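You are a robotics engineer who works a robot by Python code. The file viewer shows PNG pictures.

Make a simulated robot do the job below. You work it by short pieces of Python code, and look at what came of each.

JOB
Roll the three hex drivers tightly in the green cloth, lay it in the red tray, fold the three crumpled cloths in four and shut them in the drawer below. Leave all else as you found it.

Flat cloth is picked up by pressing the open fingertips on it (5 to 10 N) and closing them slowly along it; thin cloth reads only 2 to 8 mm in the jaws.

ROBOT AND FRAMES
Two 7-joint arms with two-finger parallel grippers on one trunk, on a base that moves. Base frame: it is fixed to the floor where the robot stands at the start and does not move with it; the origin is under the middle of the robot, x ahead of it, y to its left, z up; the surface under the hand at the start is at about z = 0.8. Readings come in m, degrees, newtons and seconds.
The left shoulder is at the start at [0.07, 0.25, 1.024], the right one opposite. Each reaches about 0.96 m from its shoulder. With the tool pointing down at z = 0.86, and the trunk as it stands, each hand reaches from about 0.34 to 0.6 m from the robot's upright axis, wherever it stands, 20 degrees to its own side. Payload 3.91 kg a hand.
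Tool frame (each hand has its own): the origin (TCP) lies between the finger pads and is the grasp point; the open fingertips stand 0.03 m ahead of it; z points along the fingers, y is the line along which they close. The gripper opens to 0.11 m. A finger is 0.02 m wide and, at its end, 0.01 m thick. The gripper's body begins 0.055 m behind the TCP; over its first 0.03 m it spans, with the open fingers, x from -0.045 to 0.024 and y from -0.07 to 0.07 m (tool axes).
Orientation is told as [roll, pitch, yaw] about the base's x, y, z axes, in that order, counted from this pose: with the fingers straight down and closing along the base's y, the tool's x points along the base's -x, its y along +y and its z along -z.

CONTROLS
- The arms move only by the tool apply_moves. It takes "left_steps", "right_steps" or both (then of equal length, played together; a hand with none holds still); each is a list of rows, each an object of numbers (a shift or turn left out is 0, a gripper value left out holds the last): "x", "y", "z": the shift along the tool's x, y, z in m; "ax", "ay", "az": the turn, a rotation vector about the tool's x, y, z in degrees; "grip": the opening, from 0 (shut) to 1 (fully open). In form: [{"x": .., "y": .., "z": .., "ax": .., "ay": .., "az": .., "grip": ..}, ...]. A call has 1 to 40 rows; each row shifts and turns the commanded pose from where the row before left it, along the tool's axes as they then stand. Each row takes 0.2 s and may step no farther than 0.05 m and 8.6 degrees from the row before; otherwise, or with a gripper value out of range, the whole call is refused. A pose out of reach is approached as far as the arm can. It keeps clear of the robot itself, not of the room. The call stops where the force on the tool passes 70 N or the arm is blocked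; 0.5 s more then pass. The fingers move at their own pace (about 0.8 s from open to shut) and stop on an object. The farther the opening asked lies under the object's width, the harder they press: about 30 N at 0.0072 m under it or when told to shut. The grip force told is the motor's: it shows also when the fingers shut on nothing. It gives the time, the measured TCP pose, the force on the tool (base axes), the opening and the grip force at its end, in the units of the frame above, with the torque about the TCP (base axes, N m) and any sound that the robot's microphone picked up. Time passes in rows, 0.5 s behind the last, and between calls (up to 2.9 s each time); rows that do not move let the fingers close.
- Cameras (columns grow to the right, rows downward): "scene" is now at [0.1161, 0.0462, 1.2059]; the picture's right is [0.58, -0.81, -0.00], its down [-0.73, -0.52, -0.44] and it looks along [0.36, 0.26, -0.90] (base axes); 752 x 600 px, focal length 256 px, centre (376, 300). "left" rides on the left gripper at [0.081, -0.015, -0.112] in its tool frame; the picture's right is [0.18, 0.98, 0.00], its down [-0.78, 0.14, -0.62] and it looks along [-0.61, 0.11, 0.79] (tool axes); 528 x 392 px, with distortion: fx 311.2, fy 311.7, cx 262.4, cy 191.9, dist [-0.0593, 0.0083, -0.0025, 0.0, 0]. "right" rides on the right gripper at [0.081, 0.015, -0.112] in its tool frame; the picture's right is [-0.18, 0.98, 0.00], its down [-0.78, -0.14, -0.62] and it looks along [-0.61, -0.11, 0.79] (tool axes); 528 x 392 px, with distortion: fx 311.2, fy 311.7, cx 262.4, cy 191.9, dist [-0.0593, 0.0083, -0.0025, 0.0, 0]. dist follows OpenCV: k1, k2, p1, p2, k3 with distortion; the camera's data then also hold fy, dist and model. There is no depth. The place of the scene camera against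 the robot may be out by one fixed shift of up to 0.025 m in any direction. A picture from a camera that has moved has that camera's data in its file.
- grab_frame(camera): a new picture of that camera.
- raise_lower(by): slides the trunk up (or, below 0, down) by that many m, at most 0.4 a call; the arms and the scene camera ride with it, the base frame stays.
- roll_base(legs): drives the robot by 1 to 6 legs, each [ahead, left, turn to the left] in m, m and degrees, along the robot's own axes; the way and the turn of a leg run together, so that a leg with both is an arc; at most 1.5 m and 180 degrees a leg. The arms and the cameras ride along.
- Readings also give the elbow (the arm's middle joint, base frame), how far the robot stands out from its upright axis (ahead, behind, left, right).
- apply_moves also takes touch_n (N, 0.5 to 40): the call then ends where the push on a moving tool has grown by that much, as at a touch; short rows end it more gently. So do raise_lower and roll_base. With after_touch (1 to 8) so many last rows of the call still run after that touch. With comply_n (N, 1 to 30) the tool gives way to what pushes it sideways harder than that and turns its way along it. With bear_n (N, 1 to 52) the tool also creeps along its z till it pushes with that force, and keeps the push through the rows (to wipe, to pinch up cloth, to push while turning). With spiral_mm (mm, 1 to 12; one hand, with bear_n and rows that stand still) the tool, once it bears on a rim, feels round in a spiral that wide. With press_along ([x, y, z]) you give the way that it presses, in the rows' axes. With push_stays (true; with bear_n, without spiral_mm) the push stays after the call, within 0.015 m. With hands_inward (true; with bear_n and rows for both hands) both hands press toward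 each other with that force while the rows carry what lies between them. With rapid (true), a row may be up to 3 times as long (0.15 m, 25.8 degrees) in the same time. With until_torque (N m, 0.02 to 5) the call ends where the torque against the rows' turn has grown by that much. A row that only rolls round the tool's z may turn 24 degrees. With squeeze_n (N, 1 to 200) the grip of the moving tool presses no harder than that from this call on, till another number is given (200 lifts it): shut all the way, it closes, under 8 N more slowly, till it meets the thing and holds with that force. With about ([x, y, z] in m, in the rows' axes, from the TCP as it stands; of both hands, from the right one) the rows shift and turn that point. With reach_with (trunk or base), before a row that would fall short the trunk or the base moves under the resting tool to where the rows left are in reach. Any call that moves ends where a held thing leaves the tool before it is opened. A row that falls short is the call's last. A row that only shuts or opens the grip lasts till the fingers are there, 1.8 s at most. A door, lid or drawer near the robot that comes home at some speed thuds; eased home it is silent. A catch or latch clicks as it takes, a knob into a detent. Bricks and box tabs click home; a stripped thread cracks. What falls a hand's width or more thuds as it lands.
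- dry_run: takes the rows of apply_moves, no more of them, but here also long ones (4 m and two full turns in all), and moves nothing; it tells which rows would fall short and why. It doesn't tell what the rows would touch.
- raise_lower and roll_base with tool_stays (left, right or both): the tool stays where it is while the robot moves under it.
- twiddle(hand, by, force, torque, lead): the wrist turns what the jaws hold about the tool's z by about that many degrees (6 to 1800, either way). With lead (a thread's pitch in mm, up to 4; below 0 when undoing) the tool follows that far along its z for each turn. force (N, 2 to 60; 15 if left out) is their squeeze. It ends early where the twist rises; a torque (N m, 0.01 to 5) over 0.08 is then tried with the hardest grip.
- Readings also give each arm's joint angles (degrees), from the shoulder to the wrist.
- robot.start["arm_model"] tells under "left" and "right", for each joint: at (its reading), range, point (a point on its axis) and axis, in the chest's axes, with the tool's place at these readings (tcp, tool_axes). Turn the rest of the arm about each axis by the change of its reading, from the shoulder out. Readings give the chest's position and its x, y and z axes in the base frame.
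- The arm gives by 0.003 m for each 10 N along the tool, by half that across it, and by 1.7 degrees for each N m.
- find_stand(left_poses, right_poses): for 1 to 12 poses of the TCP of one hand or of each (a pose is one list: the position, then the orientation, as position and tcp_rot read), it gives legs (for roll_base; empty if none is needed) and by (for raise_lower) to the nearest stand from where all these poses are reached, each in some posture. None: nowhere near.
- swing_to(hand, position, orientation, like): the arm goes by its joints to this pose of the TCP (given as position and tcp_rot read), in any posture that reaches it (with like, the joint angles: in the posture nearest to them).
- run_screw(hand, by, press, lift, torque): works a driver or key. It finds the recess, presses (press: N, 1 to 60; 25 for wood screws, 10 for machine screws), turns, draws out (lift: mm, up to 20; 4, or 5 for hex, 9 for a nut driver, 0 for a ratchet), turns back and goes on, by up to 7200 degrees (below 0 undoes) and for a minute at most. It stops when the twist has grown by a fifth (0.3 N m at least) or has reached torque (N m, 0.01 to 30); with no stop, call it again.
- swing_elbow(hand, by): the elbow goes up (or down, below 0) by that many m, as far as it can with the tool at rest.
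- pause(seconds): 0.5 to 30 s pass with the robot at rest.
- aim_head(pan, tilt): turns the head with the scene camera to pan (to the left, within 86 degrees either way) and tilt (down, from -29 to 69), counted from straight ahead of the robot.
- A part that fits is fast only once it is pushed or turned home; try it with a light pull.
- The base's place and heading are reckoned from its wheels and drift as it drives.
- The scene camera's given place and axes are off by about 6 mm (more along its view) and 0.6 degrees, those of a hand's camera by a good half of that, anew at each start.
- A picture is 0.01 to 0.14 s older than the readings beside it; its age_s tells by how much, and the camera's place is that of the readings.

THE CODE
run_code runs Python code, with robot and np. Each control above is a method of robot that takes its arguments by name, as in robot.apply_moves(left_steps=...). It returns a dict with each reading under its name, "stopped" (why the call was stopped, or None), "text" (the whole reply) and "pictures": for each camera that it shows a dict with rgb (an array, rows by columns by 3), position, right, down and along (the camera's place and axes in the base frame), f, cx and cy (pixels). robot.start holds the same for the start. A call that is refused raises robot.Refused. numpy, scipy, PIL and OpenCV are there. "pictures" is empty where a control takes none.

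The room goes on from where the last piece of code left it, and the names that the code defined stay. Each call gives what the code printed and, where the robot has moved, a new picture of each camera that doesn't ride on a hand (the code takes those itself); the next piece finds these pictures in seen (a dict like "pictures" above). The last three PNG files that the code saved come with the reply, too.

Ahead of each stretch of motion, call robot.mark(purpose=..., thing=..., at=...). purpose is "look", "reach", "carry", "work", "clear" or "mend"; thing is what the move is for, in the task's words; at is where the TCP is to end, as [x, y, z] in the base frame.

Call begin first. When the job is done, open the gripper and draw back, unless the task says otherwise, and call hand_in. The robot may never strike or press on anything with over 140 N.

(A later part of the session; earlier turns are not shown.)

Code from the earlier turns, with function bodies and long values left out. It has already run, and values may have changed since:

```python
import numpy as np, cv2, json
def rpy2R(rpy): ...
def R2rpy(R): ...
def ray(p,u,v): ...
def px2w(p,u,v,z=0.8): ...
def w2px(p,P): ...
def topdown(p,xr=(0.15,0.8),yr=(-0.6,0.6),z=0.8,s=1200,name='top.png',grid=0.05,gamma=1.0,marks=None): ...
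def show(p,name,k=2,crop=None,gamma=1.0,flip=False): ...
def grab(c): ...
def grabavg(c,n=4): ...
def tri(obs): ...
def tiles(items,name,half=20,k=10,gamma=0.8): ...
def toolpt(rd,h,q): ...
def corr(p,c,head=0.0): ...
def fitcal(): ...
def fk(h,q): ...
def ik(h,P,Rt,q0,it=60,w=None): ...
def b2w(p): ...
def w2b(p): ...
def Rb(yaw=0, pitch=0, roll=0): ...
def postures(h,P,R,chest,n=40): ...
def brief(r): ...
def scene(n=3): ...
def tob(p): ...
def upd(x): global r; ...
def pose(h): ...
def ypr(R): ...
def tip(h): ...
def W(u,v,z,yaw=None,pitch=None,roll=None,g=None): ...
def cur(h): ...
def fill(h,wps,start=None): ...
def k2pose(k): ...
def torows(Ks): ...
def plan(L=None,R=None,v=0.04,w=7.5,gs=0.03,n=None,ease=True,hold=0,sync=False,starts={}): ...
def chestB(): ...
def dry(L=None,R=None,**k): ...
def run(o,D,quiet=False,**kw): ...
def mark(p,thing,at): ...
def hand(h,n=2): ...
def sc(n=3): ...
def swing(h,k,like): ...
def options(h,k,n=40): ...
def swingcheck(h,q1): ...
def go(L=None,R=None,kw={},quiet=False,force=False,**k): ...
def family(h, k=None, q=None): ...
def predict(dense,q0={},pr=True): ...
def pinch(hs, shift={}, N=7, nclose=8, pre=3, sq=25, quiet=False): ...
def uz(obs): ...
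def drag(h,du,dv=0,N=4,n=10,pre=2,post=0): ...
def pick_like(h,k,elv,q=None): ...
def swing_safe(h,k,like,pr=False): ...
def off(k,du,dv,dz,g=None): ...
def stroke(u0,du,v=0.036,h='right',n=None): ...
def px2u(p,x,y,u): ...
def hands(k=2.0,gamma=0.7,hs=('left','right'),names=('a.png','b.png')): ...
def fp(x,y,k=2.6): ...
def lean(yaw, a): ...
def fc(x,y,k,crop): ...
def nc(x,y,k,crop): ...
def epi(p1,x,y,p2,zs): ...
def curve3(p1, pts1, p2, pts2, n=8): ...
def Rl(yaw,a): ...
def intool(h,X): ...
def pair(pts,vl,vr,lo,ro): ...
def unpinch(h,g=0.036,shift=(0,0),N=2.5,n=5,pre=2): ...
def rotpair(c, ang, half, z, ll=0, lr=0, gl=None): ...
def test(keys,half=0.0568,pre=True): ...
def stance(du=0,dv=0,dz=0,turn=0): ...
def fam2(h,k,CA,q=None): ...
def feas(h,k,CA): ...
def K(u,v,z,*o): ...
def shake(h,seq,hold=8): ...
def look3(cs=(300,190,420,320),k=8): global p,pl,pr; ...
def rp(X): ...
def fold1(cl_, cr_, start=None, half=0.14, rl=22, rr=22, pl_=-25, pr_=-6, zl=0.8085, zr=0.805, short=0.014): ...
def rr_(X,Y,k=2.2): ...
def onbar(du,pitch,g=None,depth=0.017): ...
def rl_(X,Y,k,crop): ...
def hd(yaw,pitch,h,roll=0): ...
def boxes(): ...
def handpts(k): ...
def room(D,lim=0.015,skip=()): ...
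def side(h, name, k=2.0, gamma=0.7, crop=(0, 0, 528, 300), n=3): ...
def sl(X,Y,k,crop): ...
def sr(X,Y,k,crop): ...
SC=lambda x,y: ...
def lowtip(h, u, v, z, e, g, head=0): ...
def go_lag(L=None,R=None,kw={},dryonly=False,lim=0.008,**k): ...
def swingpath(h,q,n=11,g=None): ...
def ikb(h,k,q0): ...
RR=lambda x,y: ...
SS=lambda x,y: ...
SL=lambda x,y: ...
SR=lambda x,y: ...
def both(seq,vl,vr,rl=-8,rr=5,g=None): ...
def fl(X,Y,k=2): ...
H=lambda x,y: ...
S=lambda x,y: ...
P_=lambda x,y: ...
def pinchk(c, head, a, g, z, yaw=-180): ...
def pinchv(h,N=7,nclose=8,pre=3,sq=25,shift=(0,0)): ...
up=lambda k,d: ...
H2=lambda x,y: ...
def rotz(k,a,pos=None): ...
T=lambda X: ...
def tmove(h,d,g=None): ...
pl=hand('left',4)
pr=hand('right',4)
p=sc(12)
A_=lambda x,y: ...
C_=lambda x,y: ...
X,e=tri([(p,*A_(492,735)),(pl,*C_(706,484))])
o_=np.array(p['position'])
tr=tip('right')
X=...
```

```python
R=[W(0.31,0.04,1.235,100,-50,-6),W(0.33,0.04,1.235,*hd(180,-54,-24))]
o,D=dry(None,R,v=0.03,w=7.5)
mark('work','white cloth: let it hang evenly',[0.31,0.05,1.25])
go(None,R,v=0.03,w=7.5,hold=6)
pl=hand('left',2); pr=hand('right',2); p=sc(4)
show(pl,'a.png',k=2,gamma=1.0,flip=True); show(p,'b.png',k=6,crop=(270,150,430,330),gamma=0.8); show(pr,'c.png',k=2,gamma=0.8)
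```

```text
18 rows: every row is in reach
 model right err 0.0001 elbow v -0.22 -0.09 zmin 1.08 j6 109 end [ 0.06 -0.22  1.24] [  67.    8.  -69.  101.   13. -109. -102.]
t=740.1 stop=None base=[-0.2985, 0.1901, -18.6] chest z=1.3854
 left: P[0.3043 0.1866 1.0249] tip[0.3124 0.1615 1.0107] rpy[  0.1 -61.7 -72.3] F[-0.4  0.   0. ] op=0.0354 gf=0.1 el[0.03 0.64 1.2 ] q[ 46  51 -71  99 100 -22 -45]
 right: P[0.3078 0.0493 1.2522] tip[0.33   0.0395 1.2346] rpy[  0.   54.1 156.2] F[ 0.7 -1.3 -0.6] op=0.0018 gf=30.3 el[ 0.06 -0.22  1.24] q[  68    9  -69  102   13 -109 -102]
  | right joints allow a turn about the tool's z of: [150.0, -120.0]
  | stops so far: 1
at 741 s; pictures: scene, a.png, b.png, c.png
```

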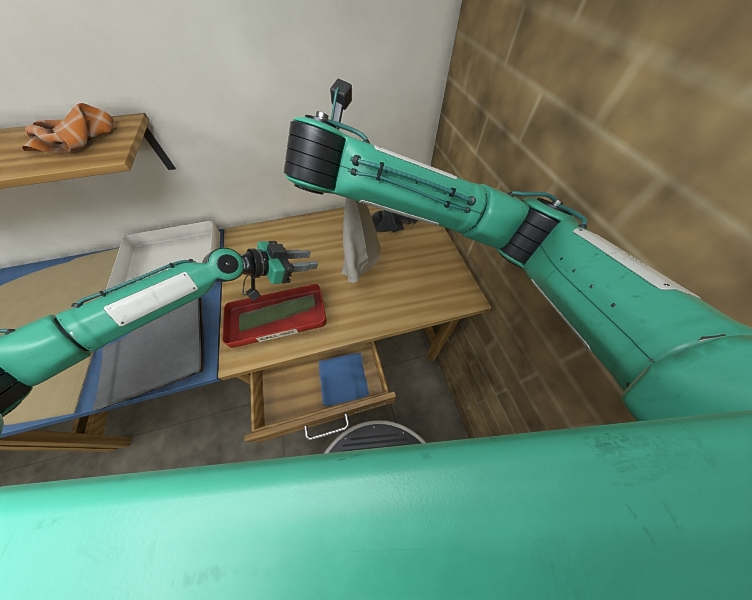

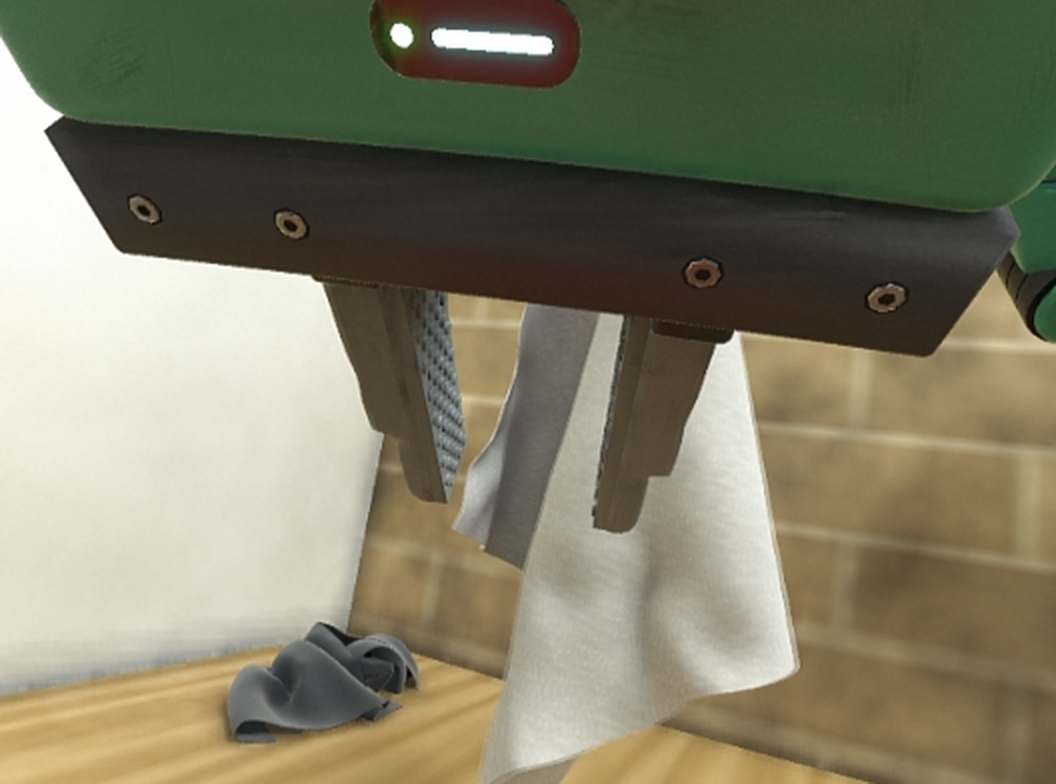

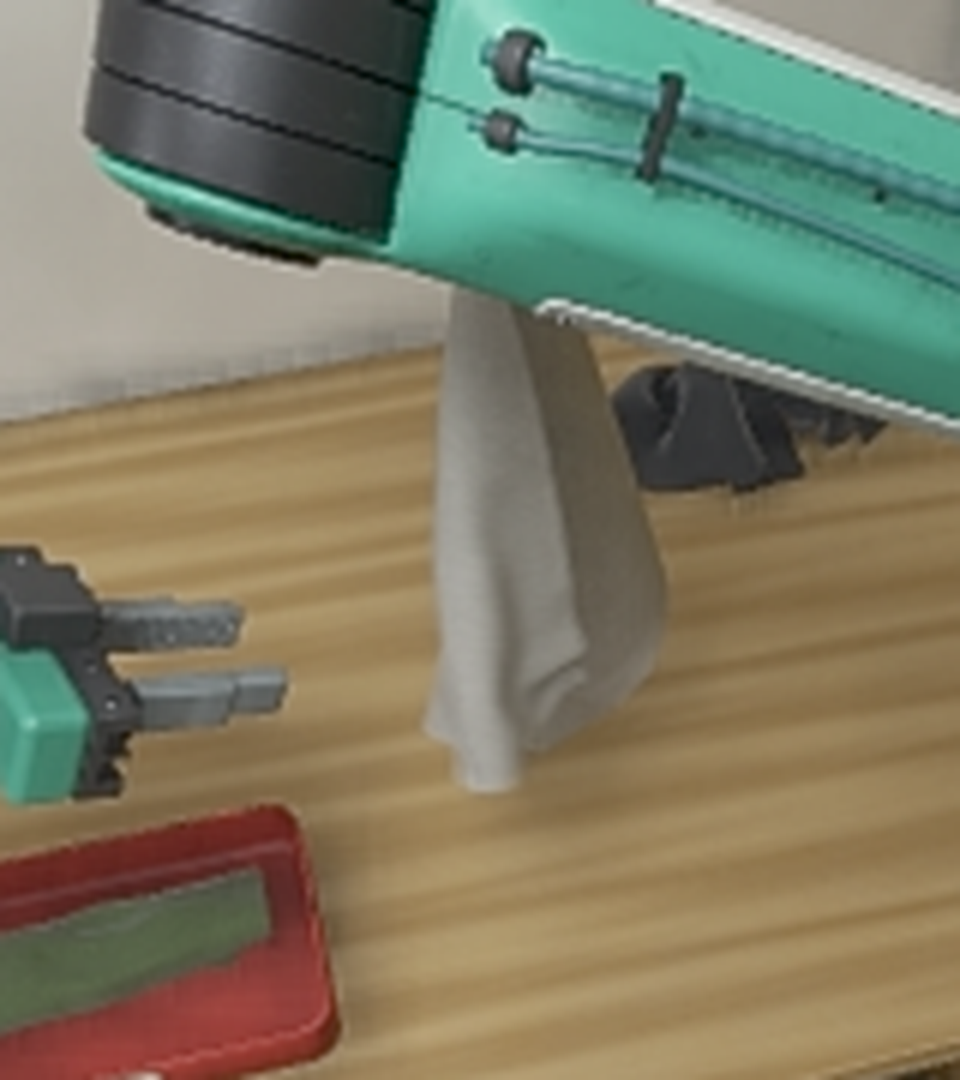

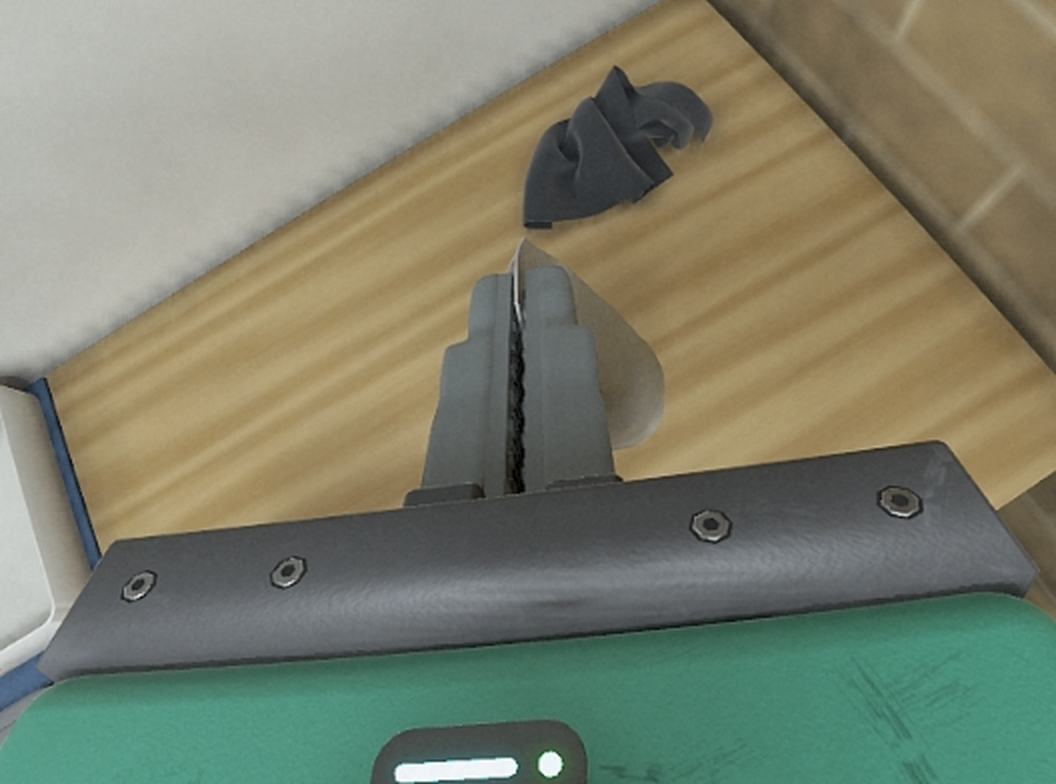

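```python
pl=hand('left',4); pr=hand('right',4); p=sc(12)
show(pl,'a.png',k=3,crop=(110,0,340,250),gamma=1.2,flip=True); show(p,'b.png',k=10,crop=(325,190,400,295),gamma=0.9); show(pr,'c.png',k=4,crop=(200,90,360,250),gamma=0.7)
C_=lambda x,y:(340-x/3-0.33,250-y/3-0.33)
tr=tip('right'); o_=np.array(pl['position']); d=ray(pl,528-455/2,392-528/2); d/=np.linalg.norm(d)
for t in np.arange(0.22,0.36,0.02):
    X=o_+t*d; print(X.round(3),round(np.linalg.norm(X-tr),3),((w2px(p,X)-[325,190])*10).round(),((w2px(pr,X)-[200,90])*4).round())
```

```text
[0.355 0.121 0.994] 0.255 [ 11. 594.] [104. 601.]
[0.364 0.103 0.993] 0.252 [ 65. 561.] [137. 548.]
[0.374 0.086 0.992] 0.251 [117. 528.] [170. 496.]
[0.384 0.069 0.991] 0.251 [168. 497.] [202. 445.]
[0.393 0.051 0.989] 0.253 [219. 466.] [233. 394.]
[0.403 0.034 0.988] 0.257 [268. 435.] [264. 345.]
[0.413 0.016 0.987] 0.262 [316. 406.] [295. 297.]
at 742 s; pictures: a.png, b.png, c.png
```

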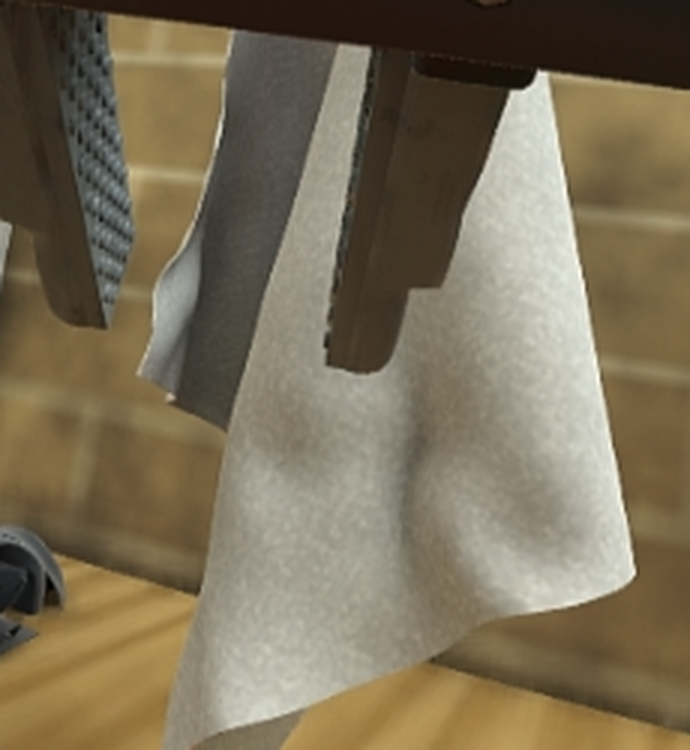

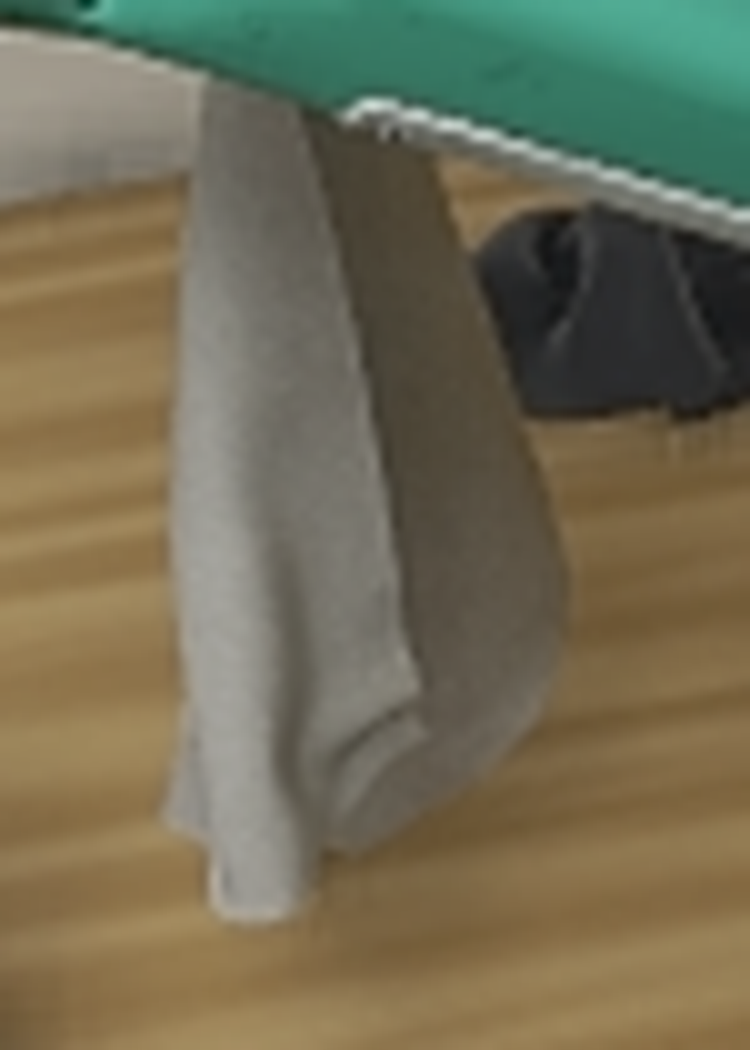

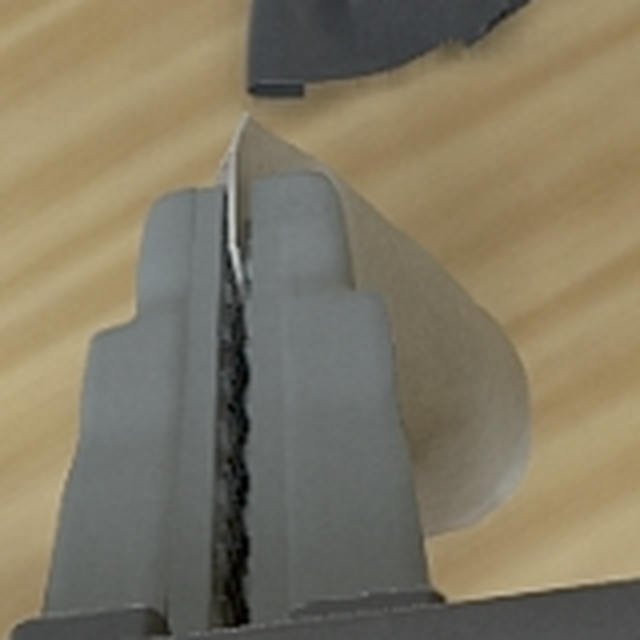

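```python
L=[W(0.36,0.175,1.012,*hd(0,-64,-88)),W(0.40,0.15,1.015,*hd(0,-66,-104),0.036)]
R=[W(0.31,0.07,1.235,*hd(180,-54,-9))]
o,D=dry(L,R,v=0.02,w=4); room(D,0.04)
```

```text
24 rows: every row is in reach
 model left err 0.0001 elbow v 0.49 0.63 zmin 1.17 j6 74 end [0.12 0.49 1.18] [ 54.  28. -58.  50. 126. -74. -95.]
 model right err 0.0 elbow v -0.24 -0.22 zmin 1.24 j6 109 end [ 0.05 -0.24  1.24] [  67.   11.  -70.  109.   17. -101. -108.]
  shelf distance 0.195
  left {}
  right {}
  hands apart 0.167 0
at 742 s; pictures: scene
```

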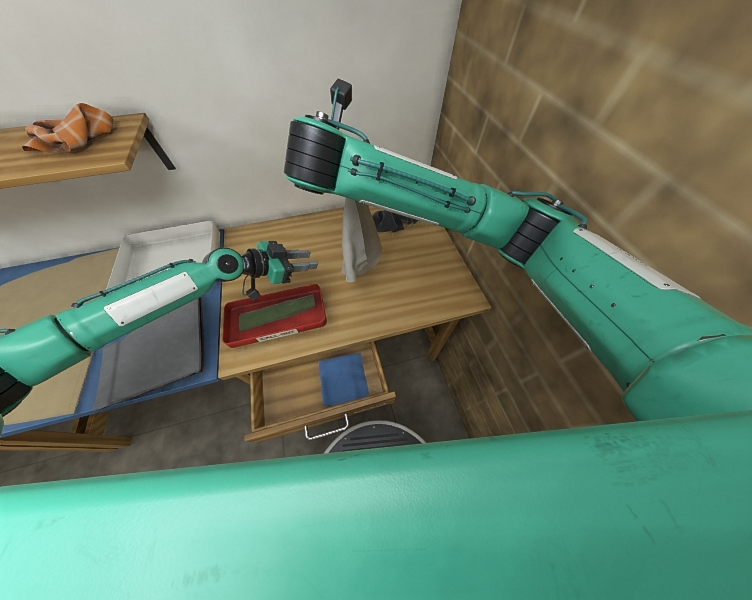

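```python
mark('reach','white cloth: second corner',[0.385,0.095,1.005])
go(L,R,v=0.02,w=5,hold=4)
pl=hand('left',3); p=sc(8)
show(pl,'a.png',k=3,crop=(110,0,420,260),gamma=1.0,flip=True); show(p,'b.png',k=8,crop=(280,190,400,300),gamma=0.9)
```

```text
t=747.3 stop=None base=[-0.2985, 0.1901, -18.6] chest z=1.3859
 left: P[0.4069 0.1762 1.0282] tip[0.4003 0.1496 1.016 ] rpy[  -0.   -66.1 -103.9] F[-0.5  0.  -0.3] op=0.0354 gf=0.1 el[0.11 0.5  1.18] q[ 54  28 -58  52 125 -74 -94]
 right: P[0.2867 0.0741 1.253 ] tip[0.3105 0.0702 1.2352] rpy[  0.1  53.7 170.7] F[ 0.6 -1.5 -0.7] op=0.0018 gf=30.5 el[ 0.05 -0.24  1.24] q[  67   11  -69  109   17 -102 -108]
  | left joints allow a turn about the tool's z of: [80.0, -280.0]
  | right joints allow a turn about the tool's z of: [140.0, -130.0]
  | stops so far: 1
at 748 s; pictures: scene, a.png, b.png
```

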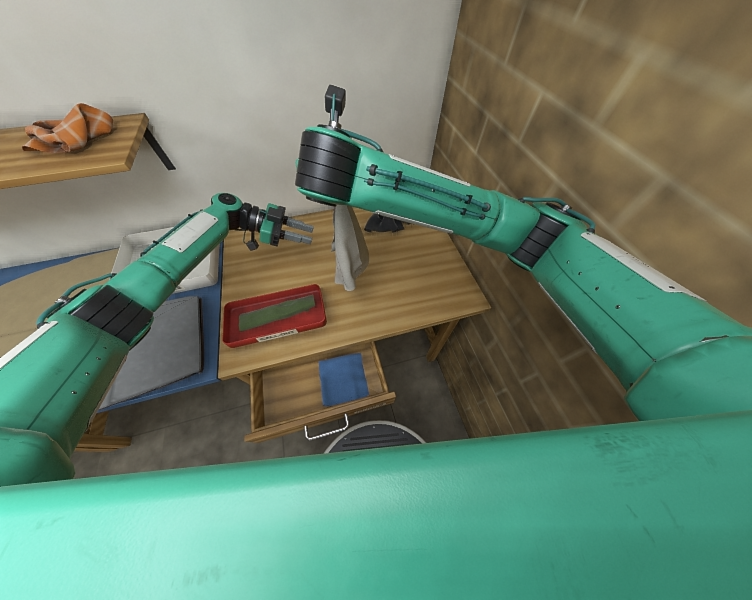

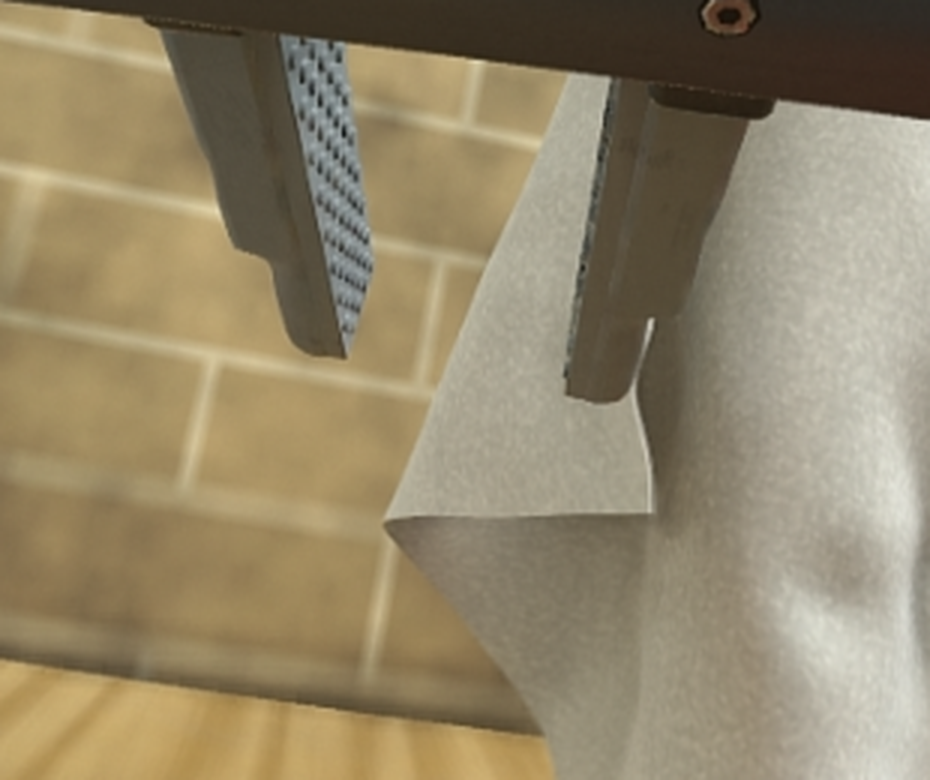

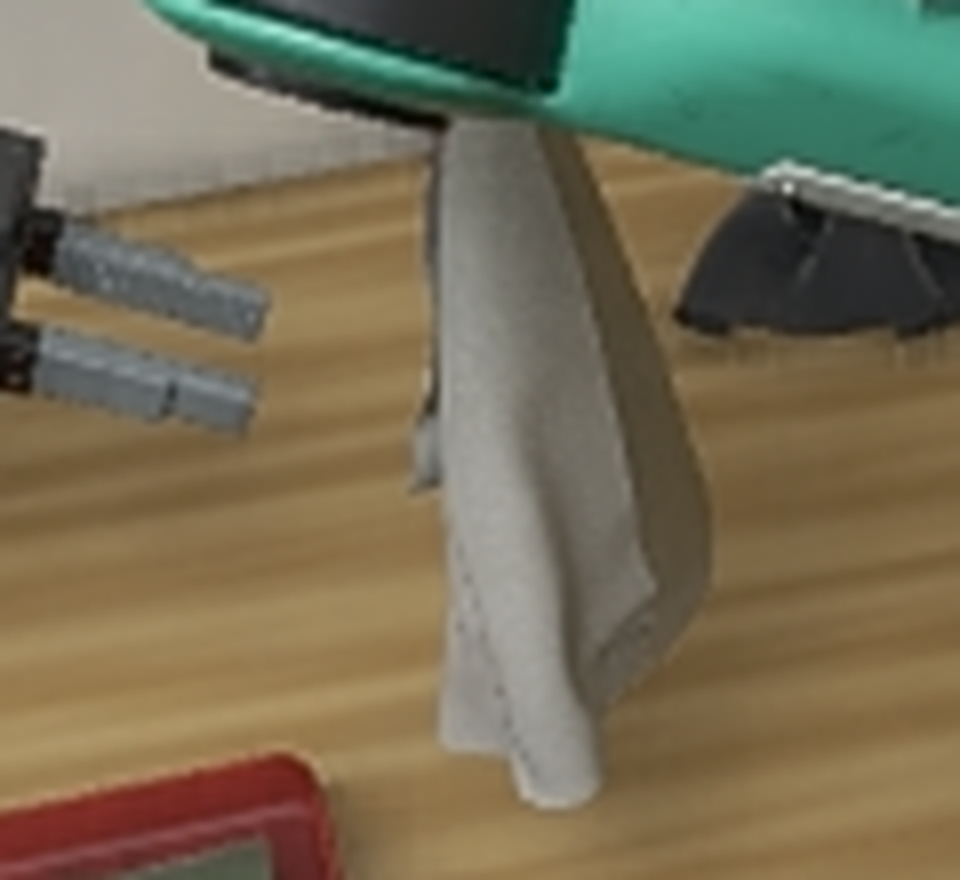

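```python
A_=lambda x,y:(280+x/8-0.44,190+y/8-0.44); C_=lambda x,y:(420-x/3-0.33,260-y/3-0.33)
K2,e=tri([(p,*A_(412,492)),(pl,*C_(652,513))]); print('K2',K2.round(4),e,intool('left',K2).round(4),np.linalg.norm(K2-tip('right')))
print(curve3(pl,[C_(652,513),C_(648,460),C_(634,395),C_(652,322)],p,[A_(412,492),A_(414,430),A_(430,400),A_(432,330),A_(425,220)],4).round(3))
o_=np.array(pl['position'])
for px in ((520,516),(385,522)):
    d=ray(pl,*C_(*px)); d/=np.linalg.norm(d)
    for t in np.arange(0.2,0.36,0.03):
        X=o_+t*d; print(px,X.round(3),'from grip',round(np.linalg.norm(X-tip('right')),3),'from K2',round(np.linalg.norm(X-K2),3),((w2px(p,X)-[280,190])*8).round())
print(curve3(pl,[C_(660,520),C_(645,620),C_(628,760)],p,[A_(445,520),A_(442,640),A_(440,745)],3).round(3))
```

```text
K2 [0.3482 0.1079 0.9895] [array([0. , 0.3]), array([0.8, 0.9])] [ 0.0028 -0.0406  0.0592] 0.25147821623093036
[[0.348 0.108 0.989 0.614]
 [0.35  0.105 1.002 0.059]
 [0.353 0.102 1.016 0.053]
 [0.348 0.095 1.032 0.064]]
(520, 516) [0.379 0.117 0.985] from grip 0.264 from K2 0.032 [371. 445.]
(520, 516) [0.372 0.088 0.983] from grip 0.261 from K2 0.032 [452. 446.]
(520, 516) [0.365 0.059 0.98 ] from grip 0.261 from K2 0.053 [533. 448.]
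(520, 516) [0.358 0.03  0.978] from grip 0.265 from K2 0.08 [613. 449.]
(520, 516) [0.351 0.    0.976] from grip 0.272 from K2 0.108 [693. 451.]
(520, 516) [ 0.345 -0.029  0.974] from grip 0.282 from K2 0.138 [772. 453.]
(385, 522) [0.405 0.113 0.979] from grip 0.276 from K2 0.058 [371. 403.]
(385, 522) [0.403 0.083 0.976] from grip 0.275 from K2 0.061 [450. 399.]
(385, 522) [0.4   0.054 0.973] from grip 0.277 from K2 0.077 [528. 395.]
(385, 522) [0.397 0.024 0.97 ] from grip 0.283 from K2 0.099 [605. 391.]
(385, 522) [ 0.394 -0.006  0.967] from grip 0.291 from K2 0.125 [681. 386.]
(385, 522) [ 0.391 -0.035  0.964] from grip 0.302 from K2 0.152 [755. 382.]
[[0.34  0.098 0.985 1.938]
 [0.343 0.101 0.961 0.032]
 [0.345 0.104 0.938 0.   ]]
at 748 s; pictures: none, as the robot has not moved
```

```python
def atcorner(K,head,ln,dz,dx=-0.011,dy=0.0,g=0.034):
    o=hd(0,ln,head); R=Rb(*o); return W(*(np.array(K)+R@np.array([dx,dy,dz])),*o,g)
pl0=pl
L=[atcorner(K2,-85,-66,-0.05),atcorner(K2,-68,-66,-0.028)]
o,D=dry(L,v=0.015,w=5); room(D,0.04)
go(L,v=0.015,w=5,hold=1)
pl=hand('left',3); p=sc(8)
show(pl,'a.png',k=3,crop=(110,0,420,260),gamma=1.0,flip=True); show(p,'b.png',k=8,crop=(280,190,400,300),gamma=0.9)
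```

```text
23 rows: every row is in reach
 model left err 0.0002 elbow v 0.49 0.61 zmin 1.17 j6 74 end [0.05 0.61 1.19] [ 46.  46. -72.  94.  99. -16. -44.]
  shelf distance 0.198
  left {}
t=752.6 stop=None base=[-0.2985, 0.1901, -18.6] chest z=1.3856
 left: P[0.33   0.1534 1.0229] tip[0.3402 0.128  1.0108] rpy[  0.1 -66.2 -68.3] F[-0.3 -0.   0.1] op=0.0354 gf=0.1 el[0.05 0.61 1.19] q[ 48  46 -74  94 101 -15 -44]
 right: P[0.2868 0.0742 1.2529] tip[0.3106 0.0702 1.2351] rpy[  0.1  53.7 170.7] F[ 1.  -1.2 -0.6] op=0.0018 gf=29.6 el[ 0.05 -0.24  1.24] q[  67   11  -69  109   17 -102 -108]
  | left joints allow a turn about the tool's z of: [130.0, -270.0]
  | stops so far: 1
at 753 s; pictures: scene, a.png, b.png
```

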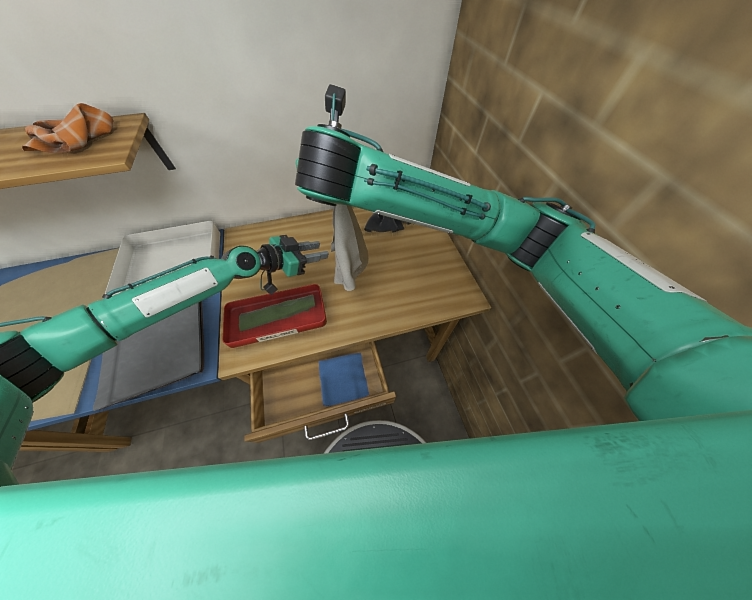

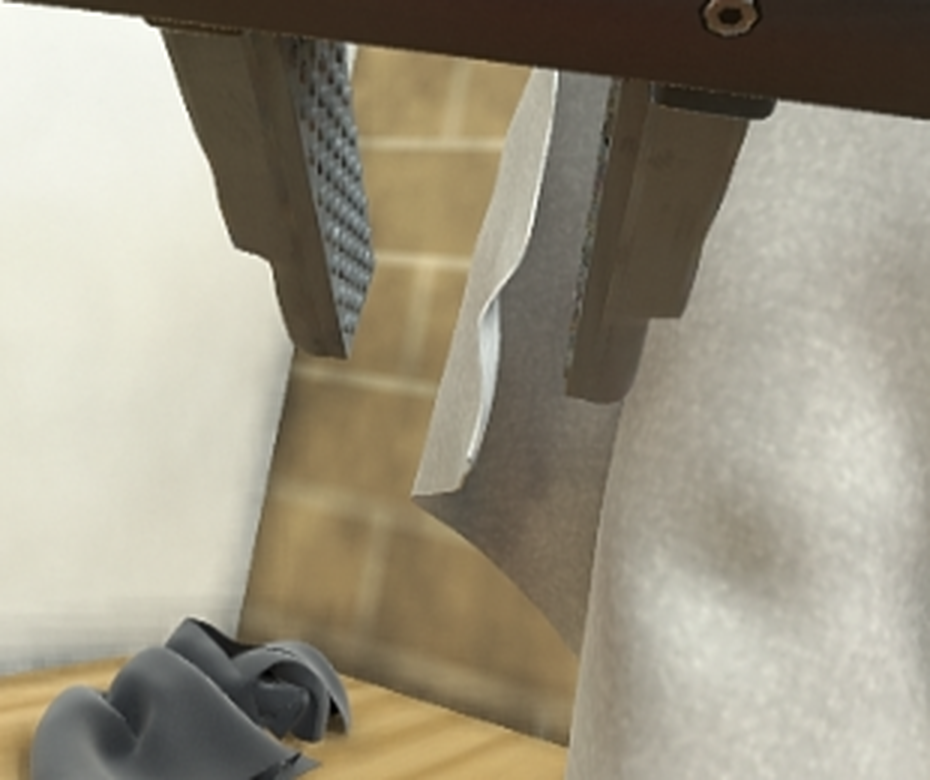

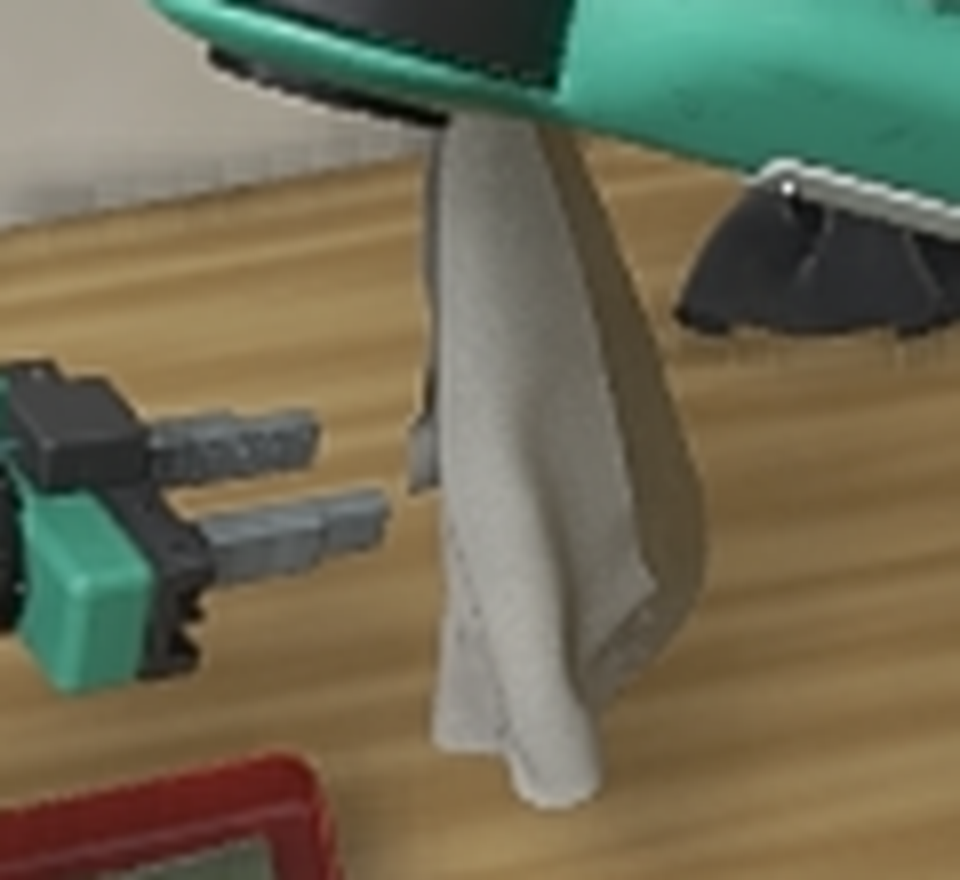

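```python
X,e=tri([(pl0,*C_(652,513)),(pl,*C_(470,461))]); print(X.round(4),e,intool('left',X).round(4))
X2,e=tri([(pl0,*C_(634,395)),(pl,*C_(482,318))]); print(X2.round(4),e,intool('left',X2).round(4))
X3,e=tri([(pl0,*C_(385,522)),(pl,*C_(413,496))]); print(X3.round(4),e,intool('left',X3).round(4))
```

```text
[0.3468 0.1059 0.9888] [array([ 0. , -0.2]), array([-0. ,  0.1])] [ 0.0109 -0.0021  0.0299]
[0.3521 0.1001 1.0156] [array([-0.5,  2.3]), array([ 0.5, -2.6])] [-0.0166  0.0007  0.0258]
[0.3978 0.0335 0.9726] [array([-0.3,  1.9]), array([ 0.5, -1.9])] [-0.009   0.0184  0.1152]
at 753 s; pictures: none, as the robot has not moved
```

```python
go([tmove('left',(0.001,0.0,0.047),0.032)],v=0.012)
pl=hand('left',3); show(pl,'a.png',k=3,crop=(110,0,420,260),gamma=1.0,flip=True)
p=sc(6); show(p,'b.png',k=8,crop=(280,190,400,300),gamma=0.9)
```

```text
t=754.0 stop=None base=[-0.2985, 0.1901, -18.6] chest z=1.3856
 left: P[0.3463 0.1134 1.0021] tip[0.3564 0.0879 0.99  ] rpy[ -0.1 -66.2 -68.2] F[-0.4  0.2 -0.1] op=0.0324 gf=0.1 el[0.07 0.57 1.17] q[ 48  39 -74  88 100 -15 -45]
 right: P[0.2867 0.0741 1.253 ] tip[0.3105 0.0702 1.2352] rpy[  0.1  53.7 170.7] F[ 1.  -1.4 -0.5] op=0.0018 gf=30.3 el[ 0.05 -0.24  1.24] q[  67   11  -69  109   17 -102 -108]
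  | left joints allow a turn about the tool's z of: [130.0, -270.0]
  | stops so far: 1
at 754 s; pictures: scene, a.png, b.png
```

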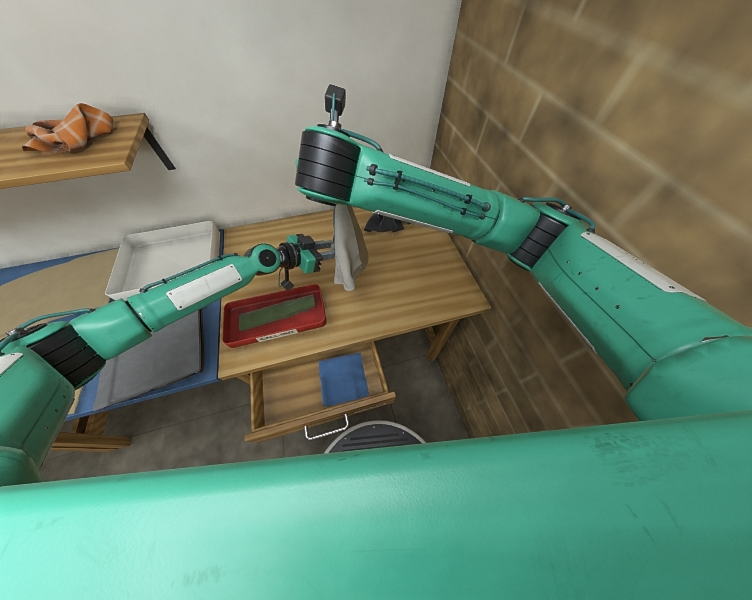

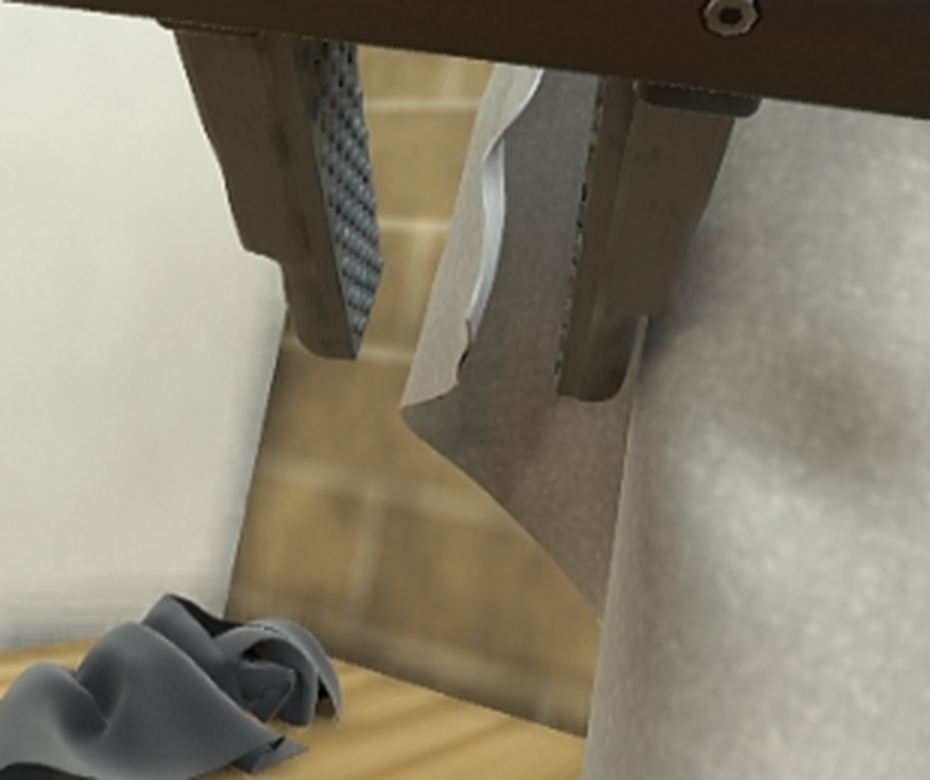

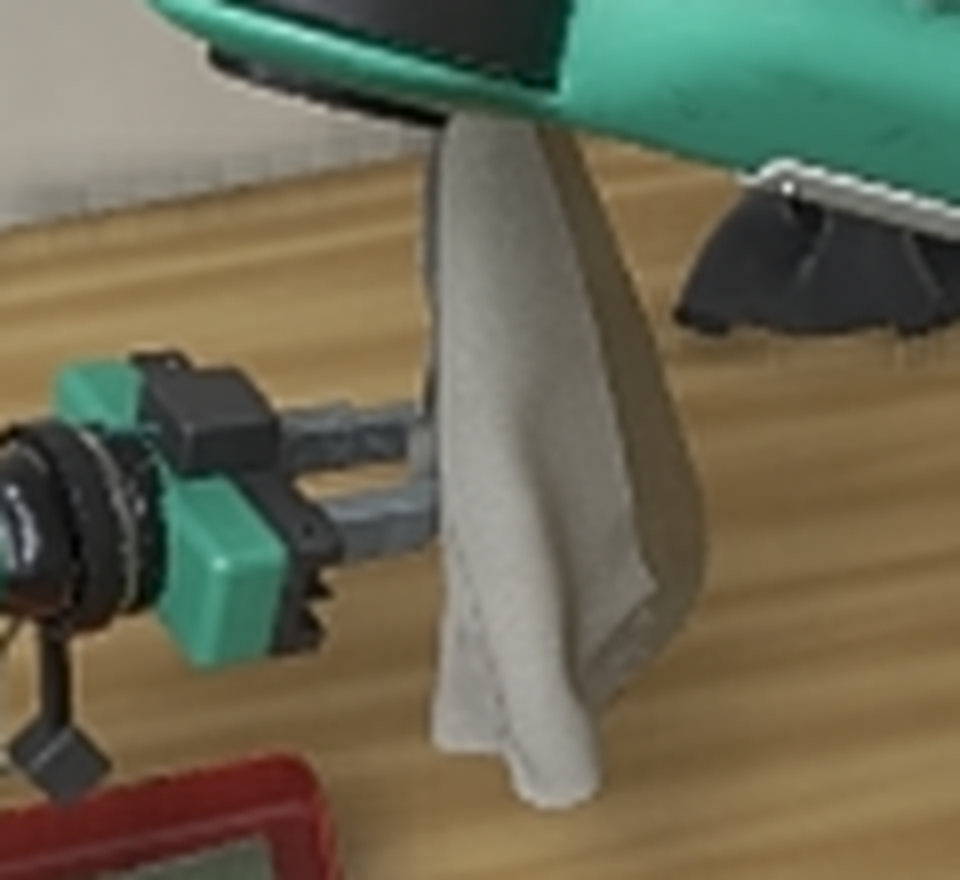

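```python
go([tmove('left',(0.0,0.0,0.0),0.0)],gs=0.009,hold=3)
pl=hand('left',3); show(pl,'a.png',k=3,crop=(110,0,420,260),gamma=1.0,flip=True)
print(cur('left').round(2))
L=[W(0.385,0.095,1.02,-90,-28,-42),W(0.395,0.10,1.065,-138,-25,-18),W(0.39,0.10,1.105,-180,-28,0)]
for pt,hdg in ((-52,0),(-62,0),(-58,10)):
    R=[W(0.27,0.08,1.215,*hd(180,-56,-6)),W(0.195,0.095,1.165,*hd(180,pt,hdg*0.6-2)),W(0.145,0.105,1.105,*hd(180,pt,hdg))]
    print(pt,hdg); o,D=dry(L,R,v=0.025,w=7,sync=True); room(D,0.04)
print(np.linalg.norm(D['left'][:,:3]-D['right'][:,:3],axis=1).round(3))
```

```text
t=757.2 stop=None base=[-0.2985, 0.1901, -18.6] chest z=1.3856
 left: P[0.3459 0.1131 1.0021] tip[0.3562 0.0877 0.99  ] rpy[ -0.  -66.2 -67.9] F[-0.3 -0.   0. ] op=0.0018 gf=30.2 el[0.07 0.57 1.18] q[ 48  39 -74  88  98 -14 -43]
 right: P[0.2867 0.0741 1.253 ] tip[0.3105 0.0702 1.2352] rpy[  0.1  53.7 170.7] F[ 0.9 -1.4 -0.6] op=0.0018 gf=30.4 el[ 0.05 -0.24  1.24] q[  67   11  -69  109   17 -102 -108]
  | left joints allow a turn about the tool's z of: [130.0, -270.0]
  | stops so far: 1
[  0.36   0.09   0.99 -44.82 -40.46 -57.97   0.  ]
-52 0
23 rows: every row is in reach
 model left err 0.0001 elbow v 0.44 0.57 zmin 1.17 j6 69 end [0.19 0.44 1.41] [  94.   22. -109.   90.   65.  -69.  -93.]
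 model right err 0.0002 elbow v -0.25 -0.24 zmin 1.15 j6 106 end [-0.01 -0.25  1.15] [  53.   15.  -86.  127.    3. -105.  -99.]
  shelf distance 0.311
  left {}
  right {}
  hands apart 0.079 13
-62 0
23 rows: every row is in reach
 model left err 0.0001 elbow v 0.44 0.57 zmin 1.17 j6 69 end [0.19 0.44 1.41] [  94.   22. -109.   90.   65.  -69.  -93.]
 model right err 0.0001 elbow v -0.26 -0.24 zmin 1.15 j6 103 end [-0.01 -0.26  1.15] [  52.   16.  -93.  128.  -11. -103.  -96.]
 GUARD ['right elbow at wall']
  shelf distance 0.311
  left {}
  right {}
  hands apart 0.079 13
-58 10
23 rows: every row is in reach
 model left err 0.0001 elbow v 0.44 0.57 zmin 1.17 j6 69 end [0.19 0.44 1.41] [  94.   22. -109.   90.   65.  -69.  -93.]
 model right err 0.0002 elbow v -0.29 -0.24 zmin 1.15 j6 102 end [-0.02 -0.29  1.15] [  53.   21.  -89.  130.   -3.  -92. -103.]
 GUARD ['right elbow at wall']
  shelf distance 0.311
  left {}
  right {}
  hands apart 0.079 13
[0.25  0.249 0.246 0.243 0.24  0.236 0.233 0.23  0.227 0.224 0.222 0.22
 0.22  0.22  0.221 0.223 0.224 0.226 0.229 0.232 0.235 0.239 0.243 0.245]
at 757 s; pictures: scene, a.png
```

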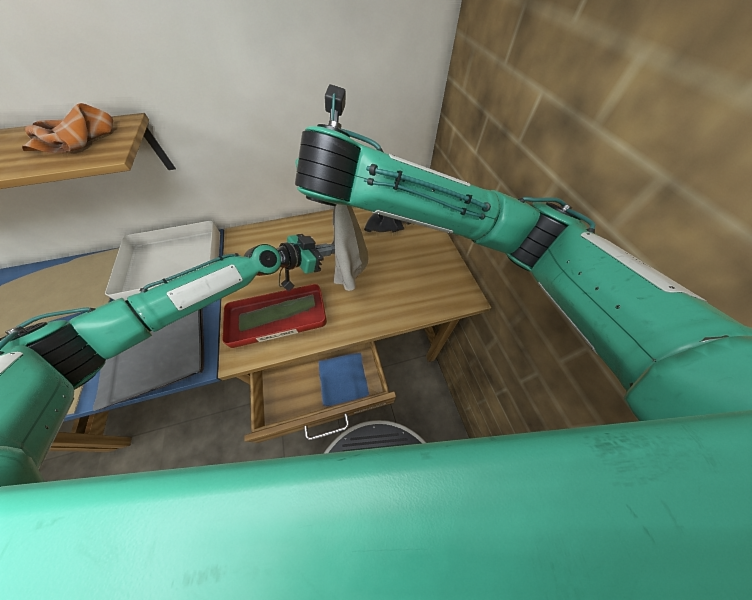

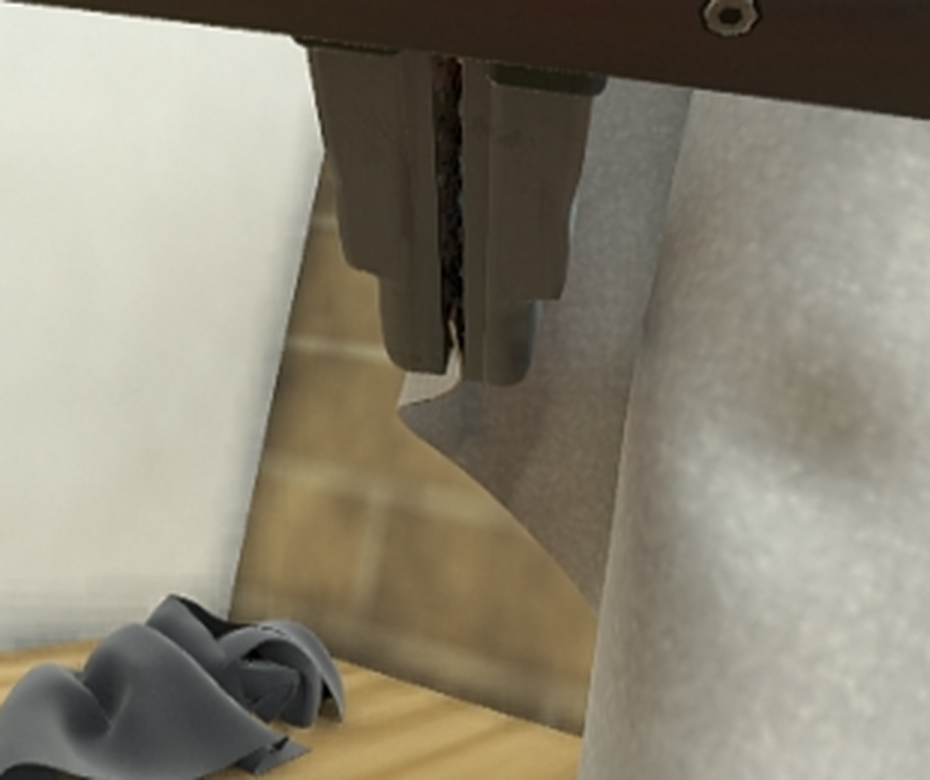

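```python
for k in (cur('right'),[0.145,0.105,1.105,180,-52,0,0],[0.137,-0.06,0.935,180,-52,-8,0],[0.125,0.06,0.812,180,-48,-20,0]):
    print(np.round(k,2))
    for a in family('right',np.array(k))[::2]: print('   ',a[0].round(),a[1].round(2))
```

```text
[  0.31   0.07   1.24 174.46 -53.33  -7.58   0.  ]
    [  30.  -22.  -30.  108.  -29.  -95. -162.] [-0.08  0.01  1.08]
    [  35.  -14.  -36.  108.  -22.  -99. -153.] [-0.05 -0.05  1.08]
    [  42.   -6.  -43.  108.  -12. -103. -142.] [-0.02 -0.11  1.1 ]
    [  49.    1.  -51.  108.   -3. -104. -130.] [ 0.01 -0.16  1.13]
    [  58.    7.  -60.  108.    7. -104. -119.] [ 0.03 -0.2   1.18]
    [  67.   11.  -69.  108.   17. -101. -108.] [ 0.05 -0.24  1.24]
    [ 77.  14. -79. 108.  25. -98. -98.] [ 0.06 -0.26  1.3 ]
    [ 87.  15. -90. 108.  33. -92. -89.] [ 0.07 -0.27  1.36]
    [  97.   14. -101.  108.   40.  -86.  -80.] [ 0.07 -0.26  1.43]
    [ 108.   11. -111.  108.   46.  -78.  -72.] [ 0.07 -0.24  1.5 ]
    [ 118.    6. -122.  108.   52.  -69.  -64.] [ 0.05 -0.2   1.56]
    [ 127.   -1. -131.  108.   56.  -59.  -56.] [ 0.03 -0.15  1.61]
    [ 135.   -9. -140.  108.   60.  -49.  -48.] [ 0.   -0.09  1.65]
[  0.14   0.1    1.1  180.   -52.     0.     0.  ]
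    [  -9.  -20.  -41.  127.  -37.  -79. -171.] [-0.31  0.04  1.02]
    [  -3.  -14.  -44.  127.  -34.  -84. -164.] [-0.29 -0.01  1.  ]
    [   6.   -5.  -50.  127.  -29.  -91. -153.] [-0.24 -0.07  0.99]
    [  16.    2.  -57.  127.  -23.  -97. -141.] [-0.18 -0.13  1.  ]
    [  26.    8.  -64.  127.  -16. -101. -129.] [-0.13 -0.18  1.03]
    [  36.   12.  -73.  127.   -9. -104. -117.] [-0.08 -0.22  1.07]
    [  47.   14.  -81.  127.   -1. -105. -105.] [-0.03 -0.25  1.12]
    [  58.   15.  -90.  127.    6. -104.  -94.] [ 0.01 -0.26  1.18]
    [  69.   14. -100.  127.   14. -102.  -82.] [ 0.05 -0.26  1.24]
    [  80.   11. -108.  127.   21.  -99.  -70.] [ 0.07 -0.24  1.31]
    [  91.    7. -117.  127.   27.  -94.  -59.] [ 0.09 -0.22  1.38]
    [ 101.    1. -125.  127.   32.  -87.  -48.] [ 0.09 -0.18  1.45]
    [ 111.   -7. -131.  127.   36.  -80.  -37.] [ 0.08 -0.12  1.51]
    [ 120.  -16. -137.  127.   39.  -71.  -26.] [ 0.06 -0.06  1.56]
[  0.14  -0.06   0.94 180.   -52.    -8.     0.  ]
    [ -19.   -6.  -18.  120.  -24.  -52. -171.] [-0.4  -0.05  1.  ]
    [ -15.    4.  -25.  120.  -26.  -57. -158.] [-0.39 -0.12  1.  ]
    [  -9.   14.  -33.  120.  -26.  -62. -145.] [-0.36 -0.19  1.  ]
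    [  -2.   23.  -43.  120.  -25.  -67. -133.] [-0.32 -0.25  1.01]
    [   7.   30.  -54.  120.  -23.  -72. -122.] [-0.28 -0.31  1.03]
    [  17.   35.  -66.  120.  -21.  -76. -112.] [-0.23 -0.34  1.06]
    [  28.   37.  -79.  120.  -18.  -79. -102.] [-0.18 -0.37  1.1 ]
    [ 39.  38. -92. 120. -14. -82. -93.] [-0.14 -0.38  1.13]
    [  50.   37. -105.  120.  -11.  -84.  -84.] [-0.09 -0.38  1.17]
    [  61.   34. -117.  120.   -7.  -86.  -74.] [-0.04 -0.37  1.21]
    [  71.   28. -129.  120.   -2.  -87.  -63.] [ 0.   -0.35  1.26]
    [  79.   21. -139.  120.    3.  -86.  -51.] [ 0.04 -0.31  1.3 ]
    [  84.   15. -146.  120.    7.  -86.  -43.] [ 0.07 -0.27  1.33]
[  0.12   0.06   0.81 180.   -48.   -20.     0.  ]
    [ -20.  -21.  -24.   91.  -70.  -45. -137.] [-0.38  0.05  1.03]
    [ -15.  -11.  -34.   91.  -63.  -55. -132.] [-0.36 -0.01  1.  ]
    [  -8.   -3.  -44.   91.  -56.  -65. -125.] [-0.33 -0.07  0.99]
    [  -1.    3.  -55.   91.  -49.  -73. -118.] [-0.29 -0.12  0.99]
    [   8.    8.  -66.   91.  -41.  -81. -110.] [-0.24 -0.16  0.99]
    [  17.   11.  -78.   91.  -32.  -87. -102.] [-0.19 -0.19  1.01]
    [ 26.  12. -89.  91. -23. -91. -93.] [-0.14 -0.21  1.03]
    [  35.   11. -101.   91.  -14.  -94.  -84.] [-0.09 -0.21  1.06]
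    [  44.    9. -112.   91.   -4.  -96.  -75.] [-0.04 -0.21  1.09]
    [  52.    5. -122.   91.    6.  -96.  -65.] [ 0.   -0.19  1.13]
    [  60.   -1. -133.   91.   16.  -94.  -55.] [ 0.04 -0.15  1.17]
    [  66.   -8. -143.   91.   26.  -90.  -45.] [ 0.06 -0.11  1.21]
at 757 s; pictures: none, as the robot has not moved
```

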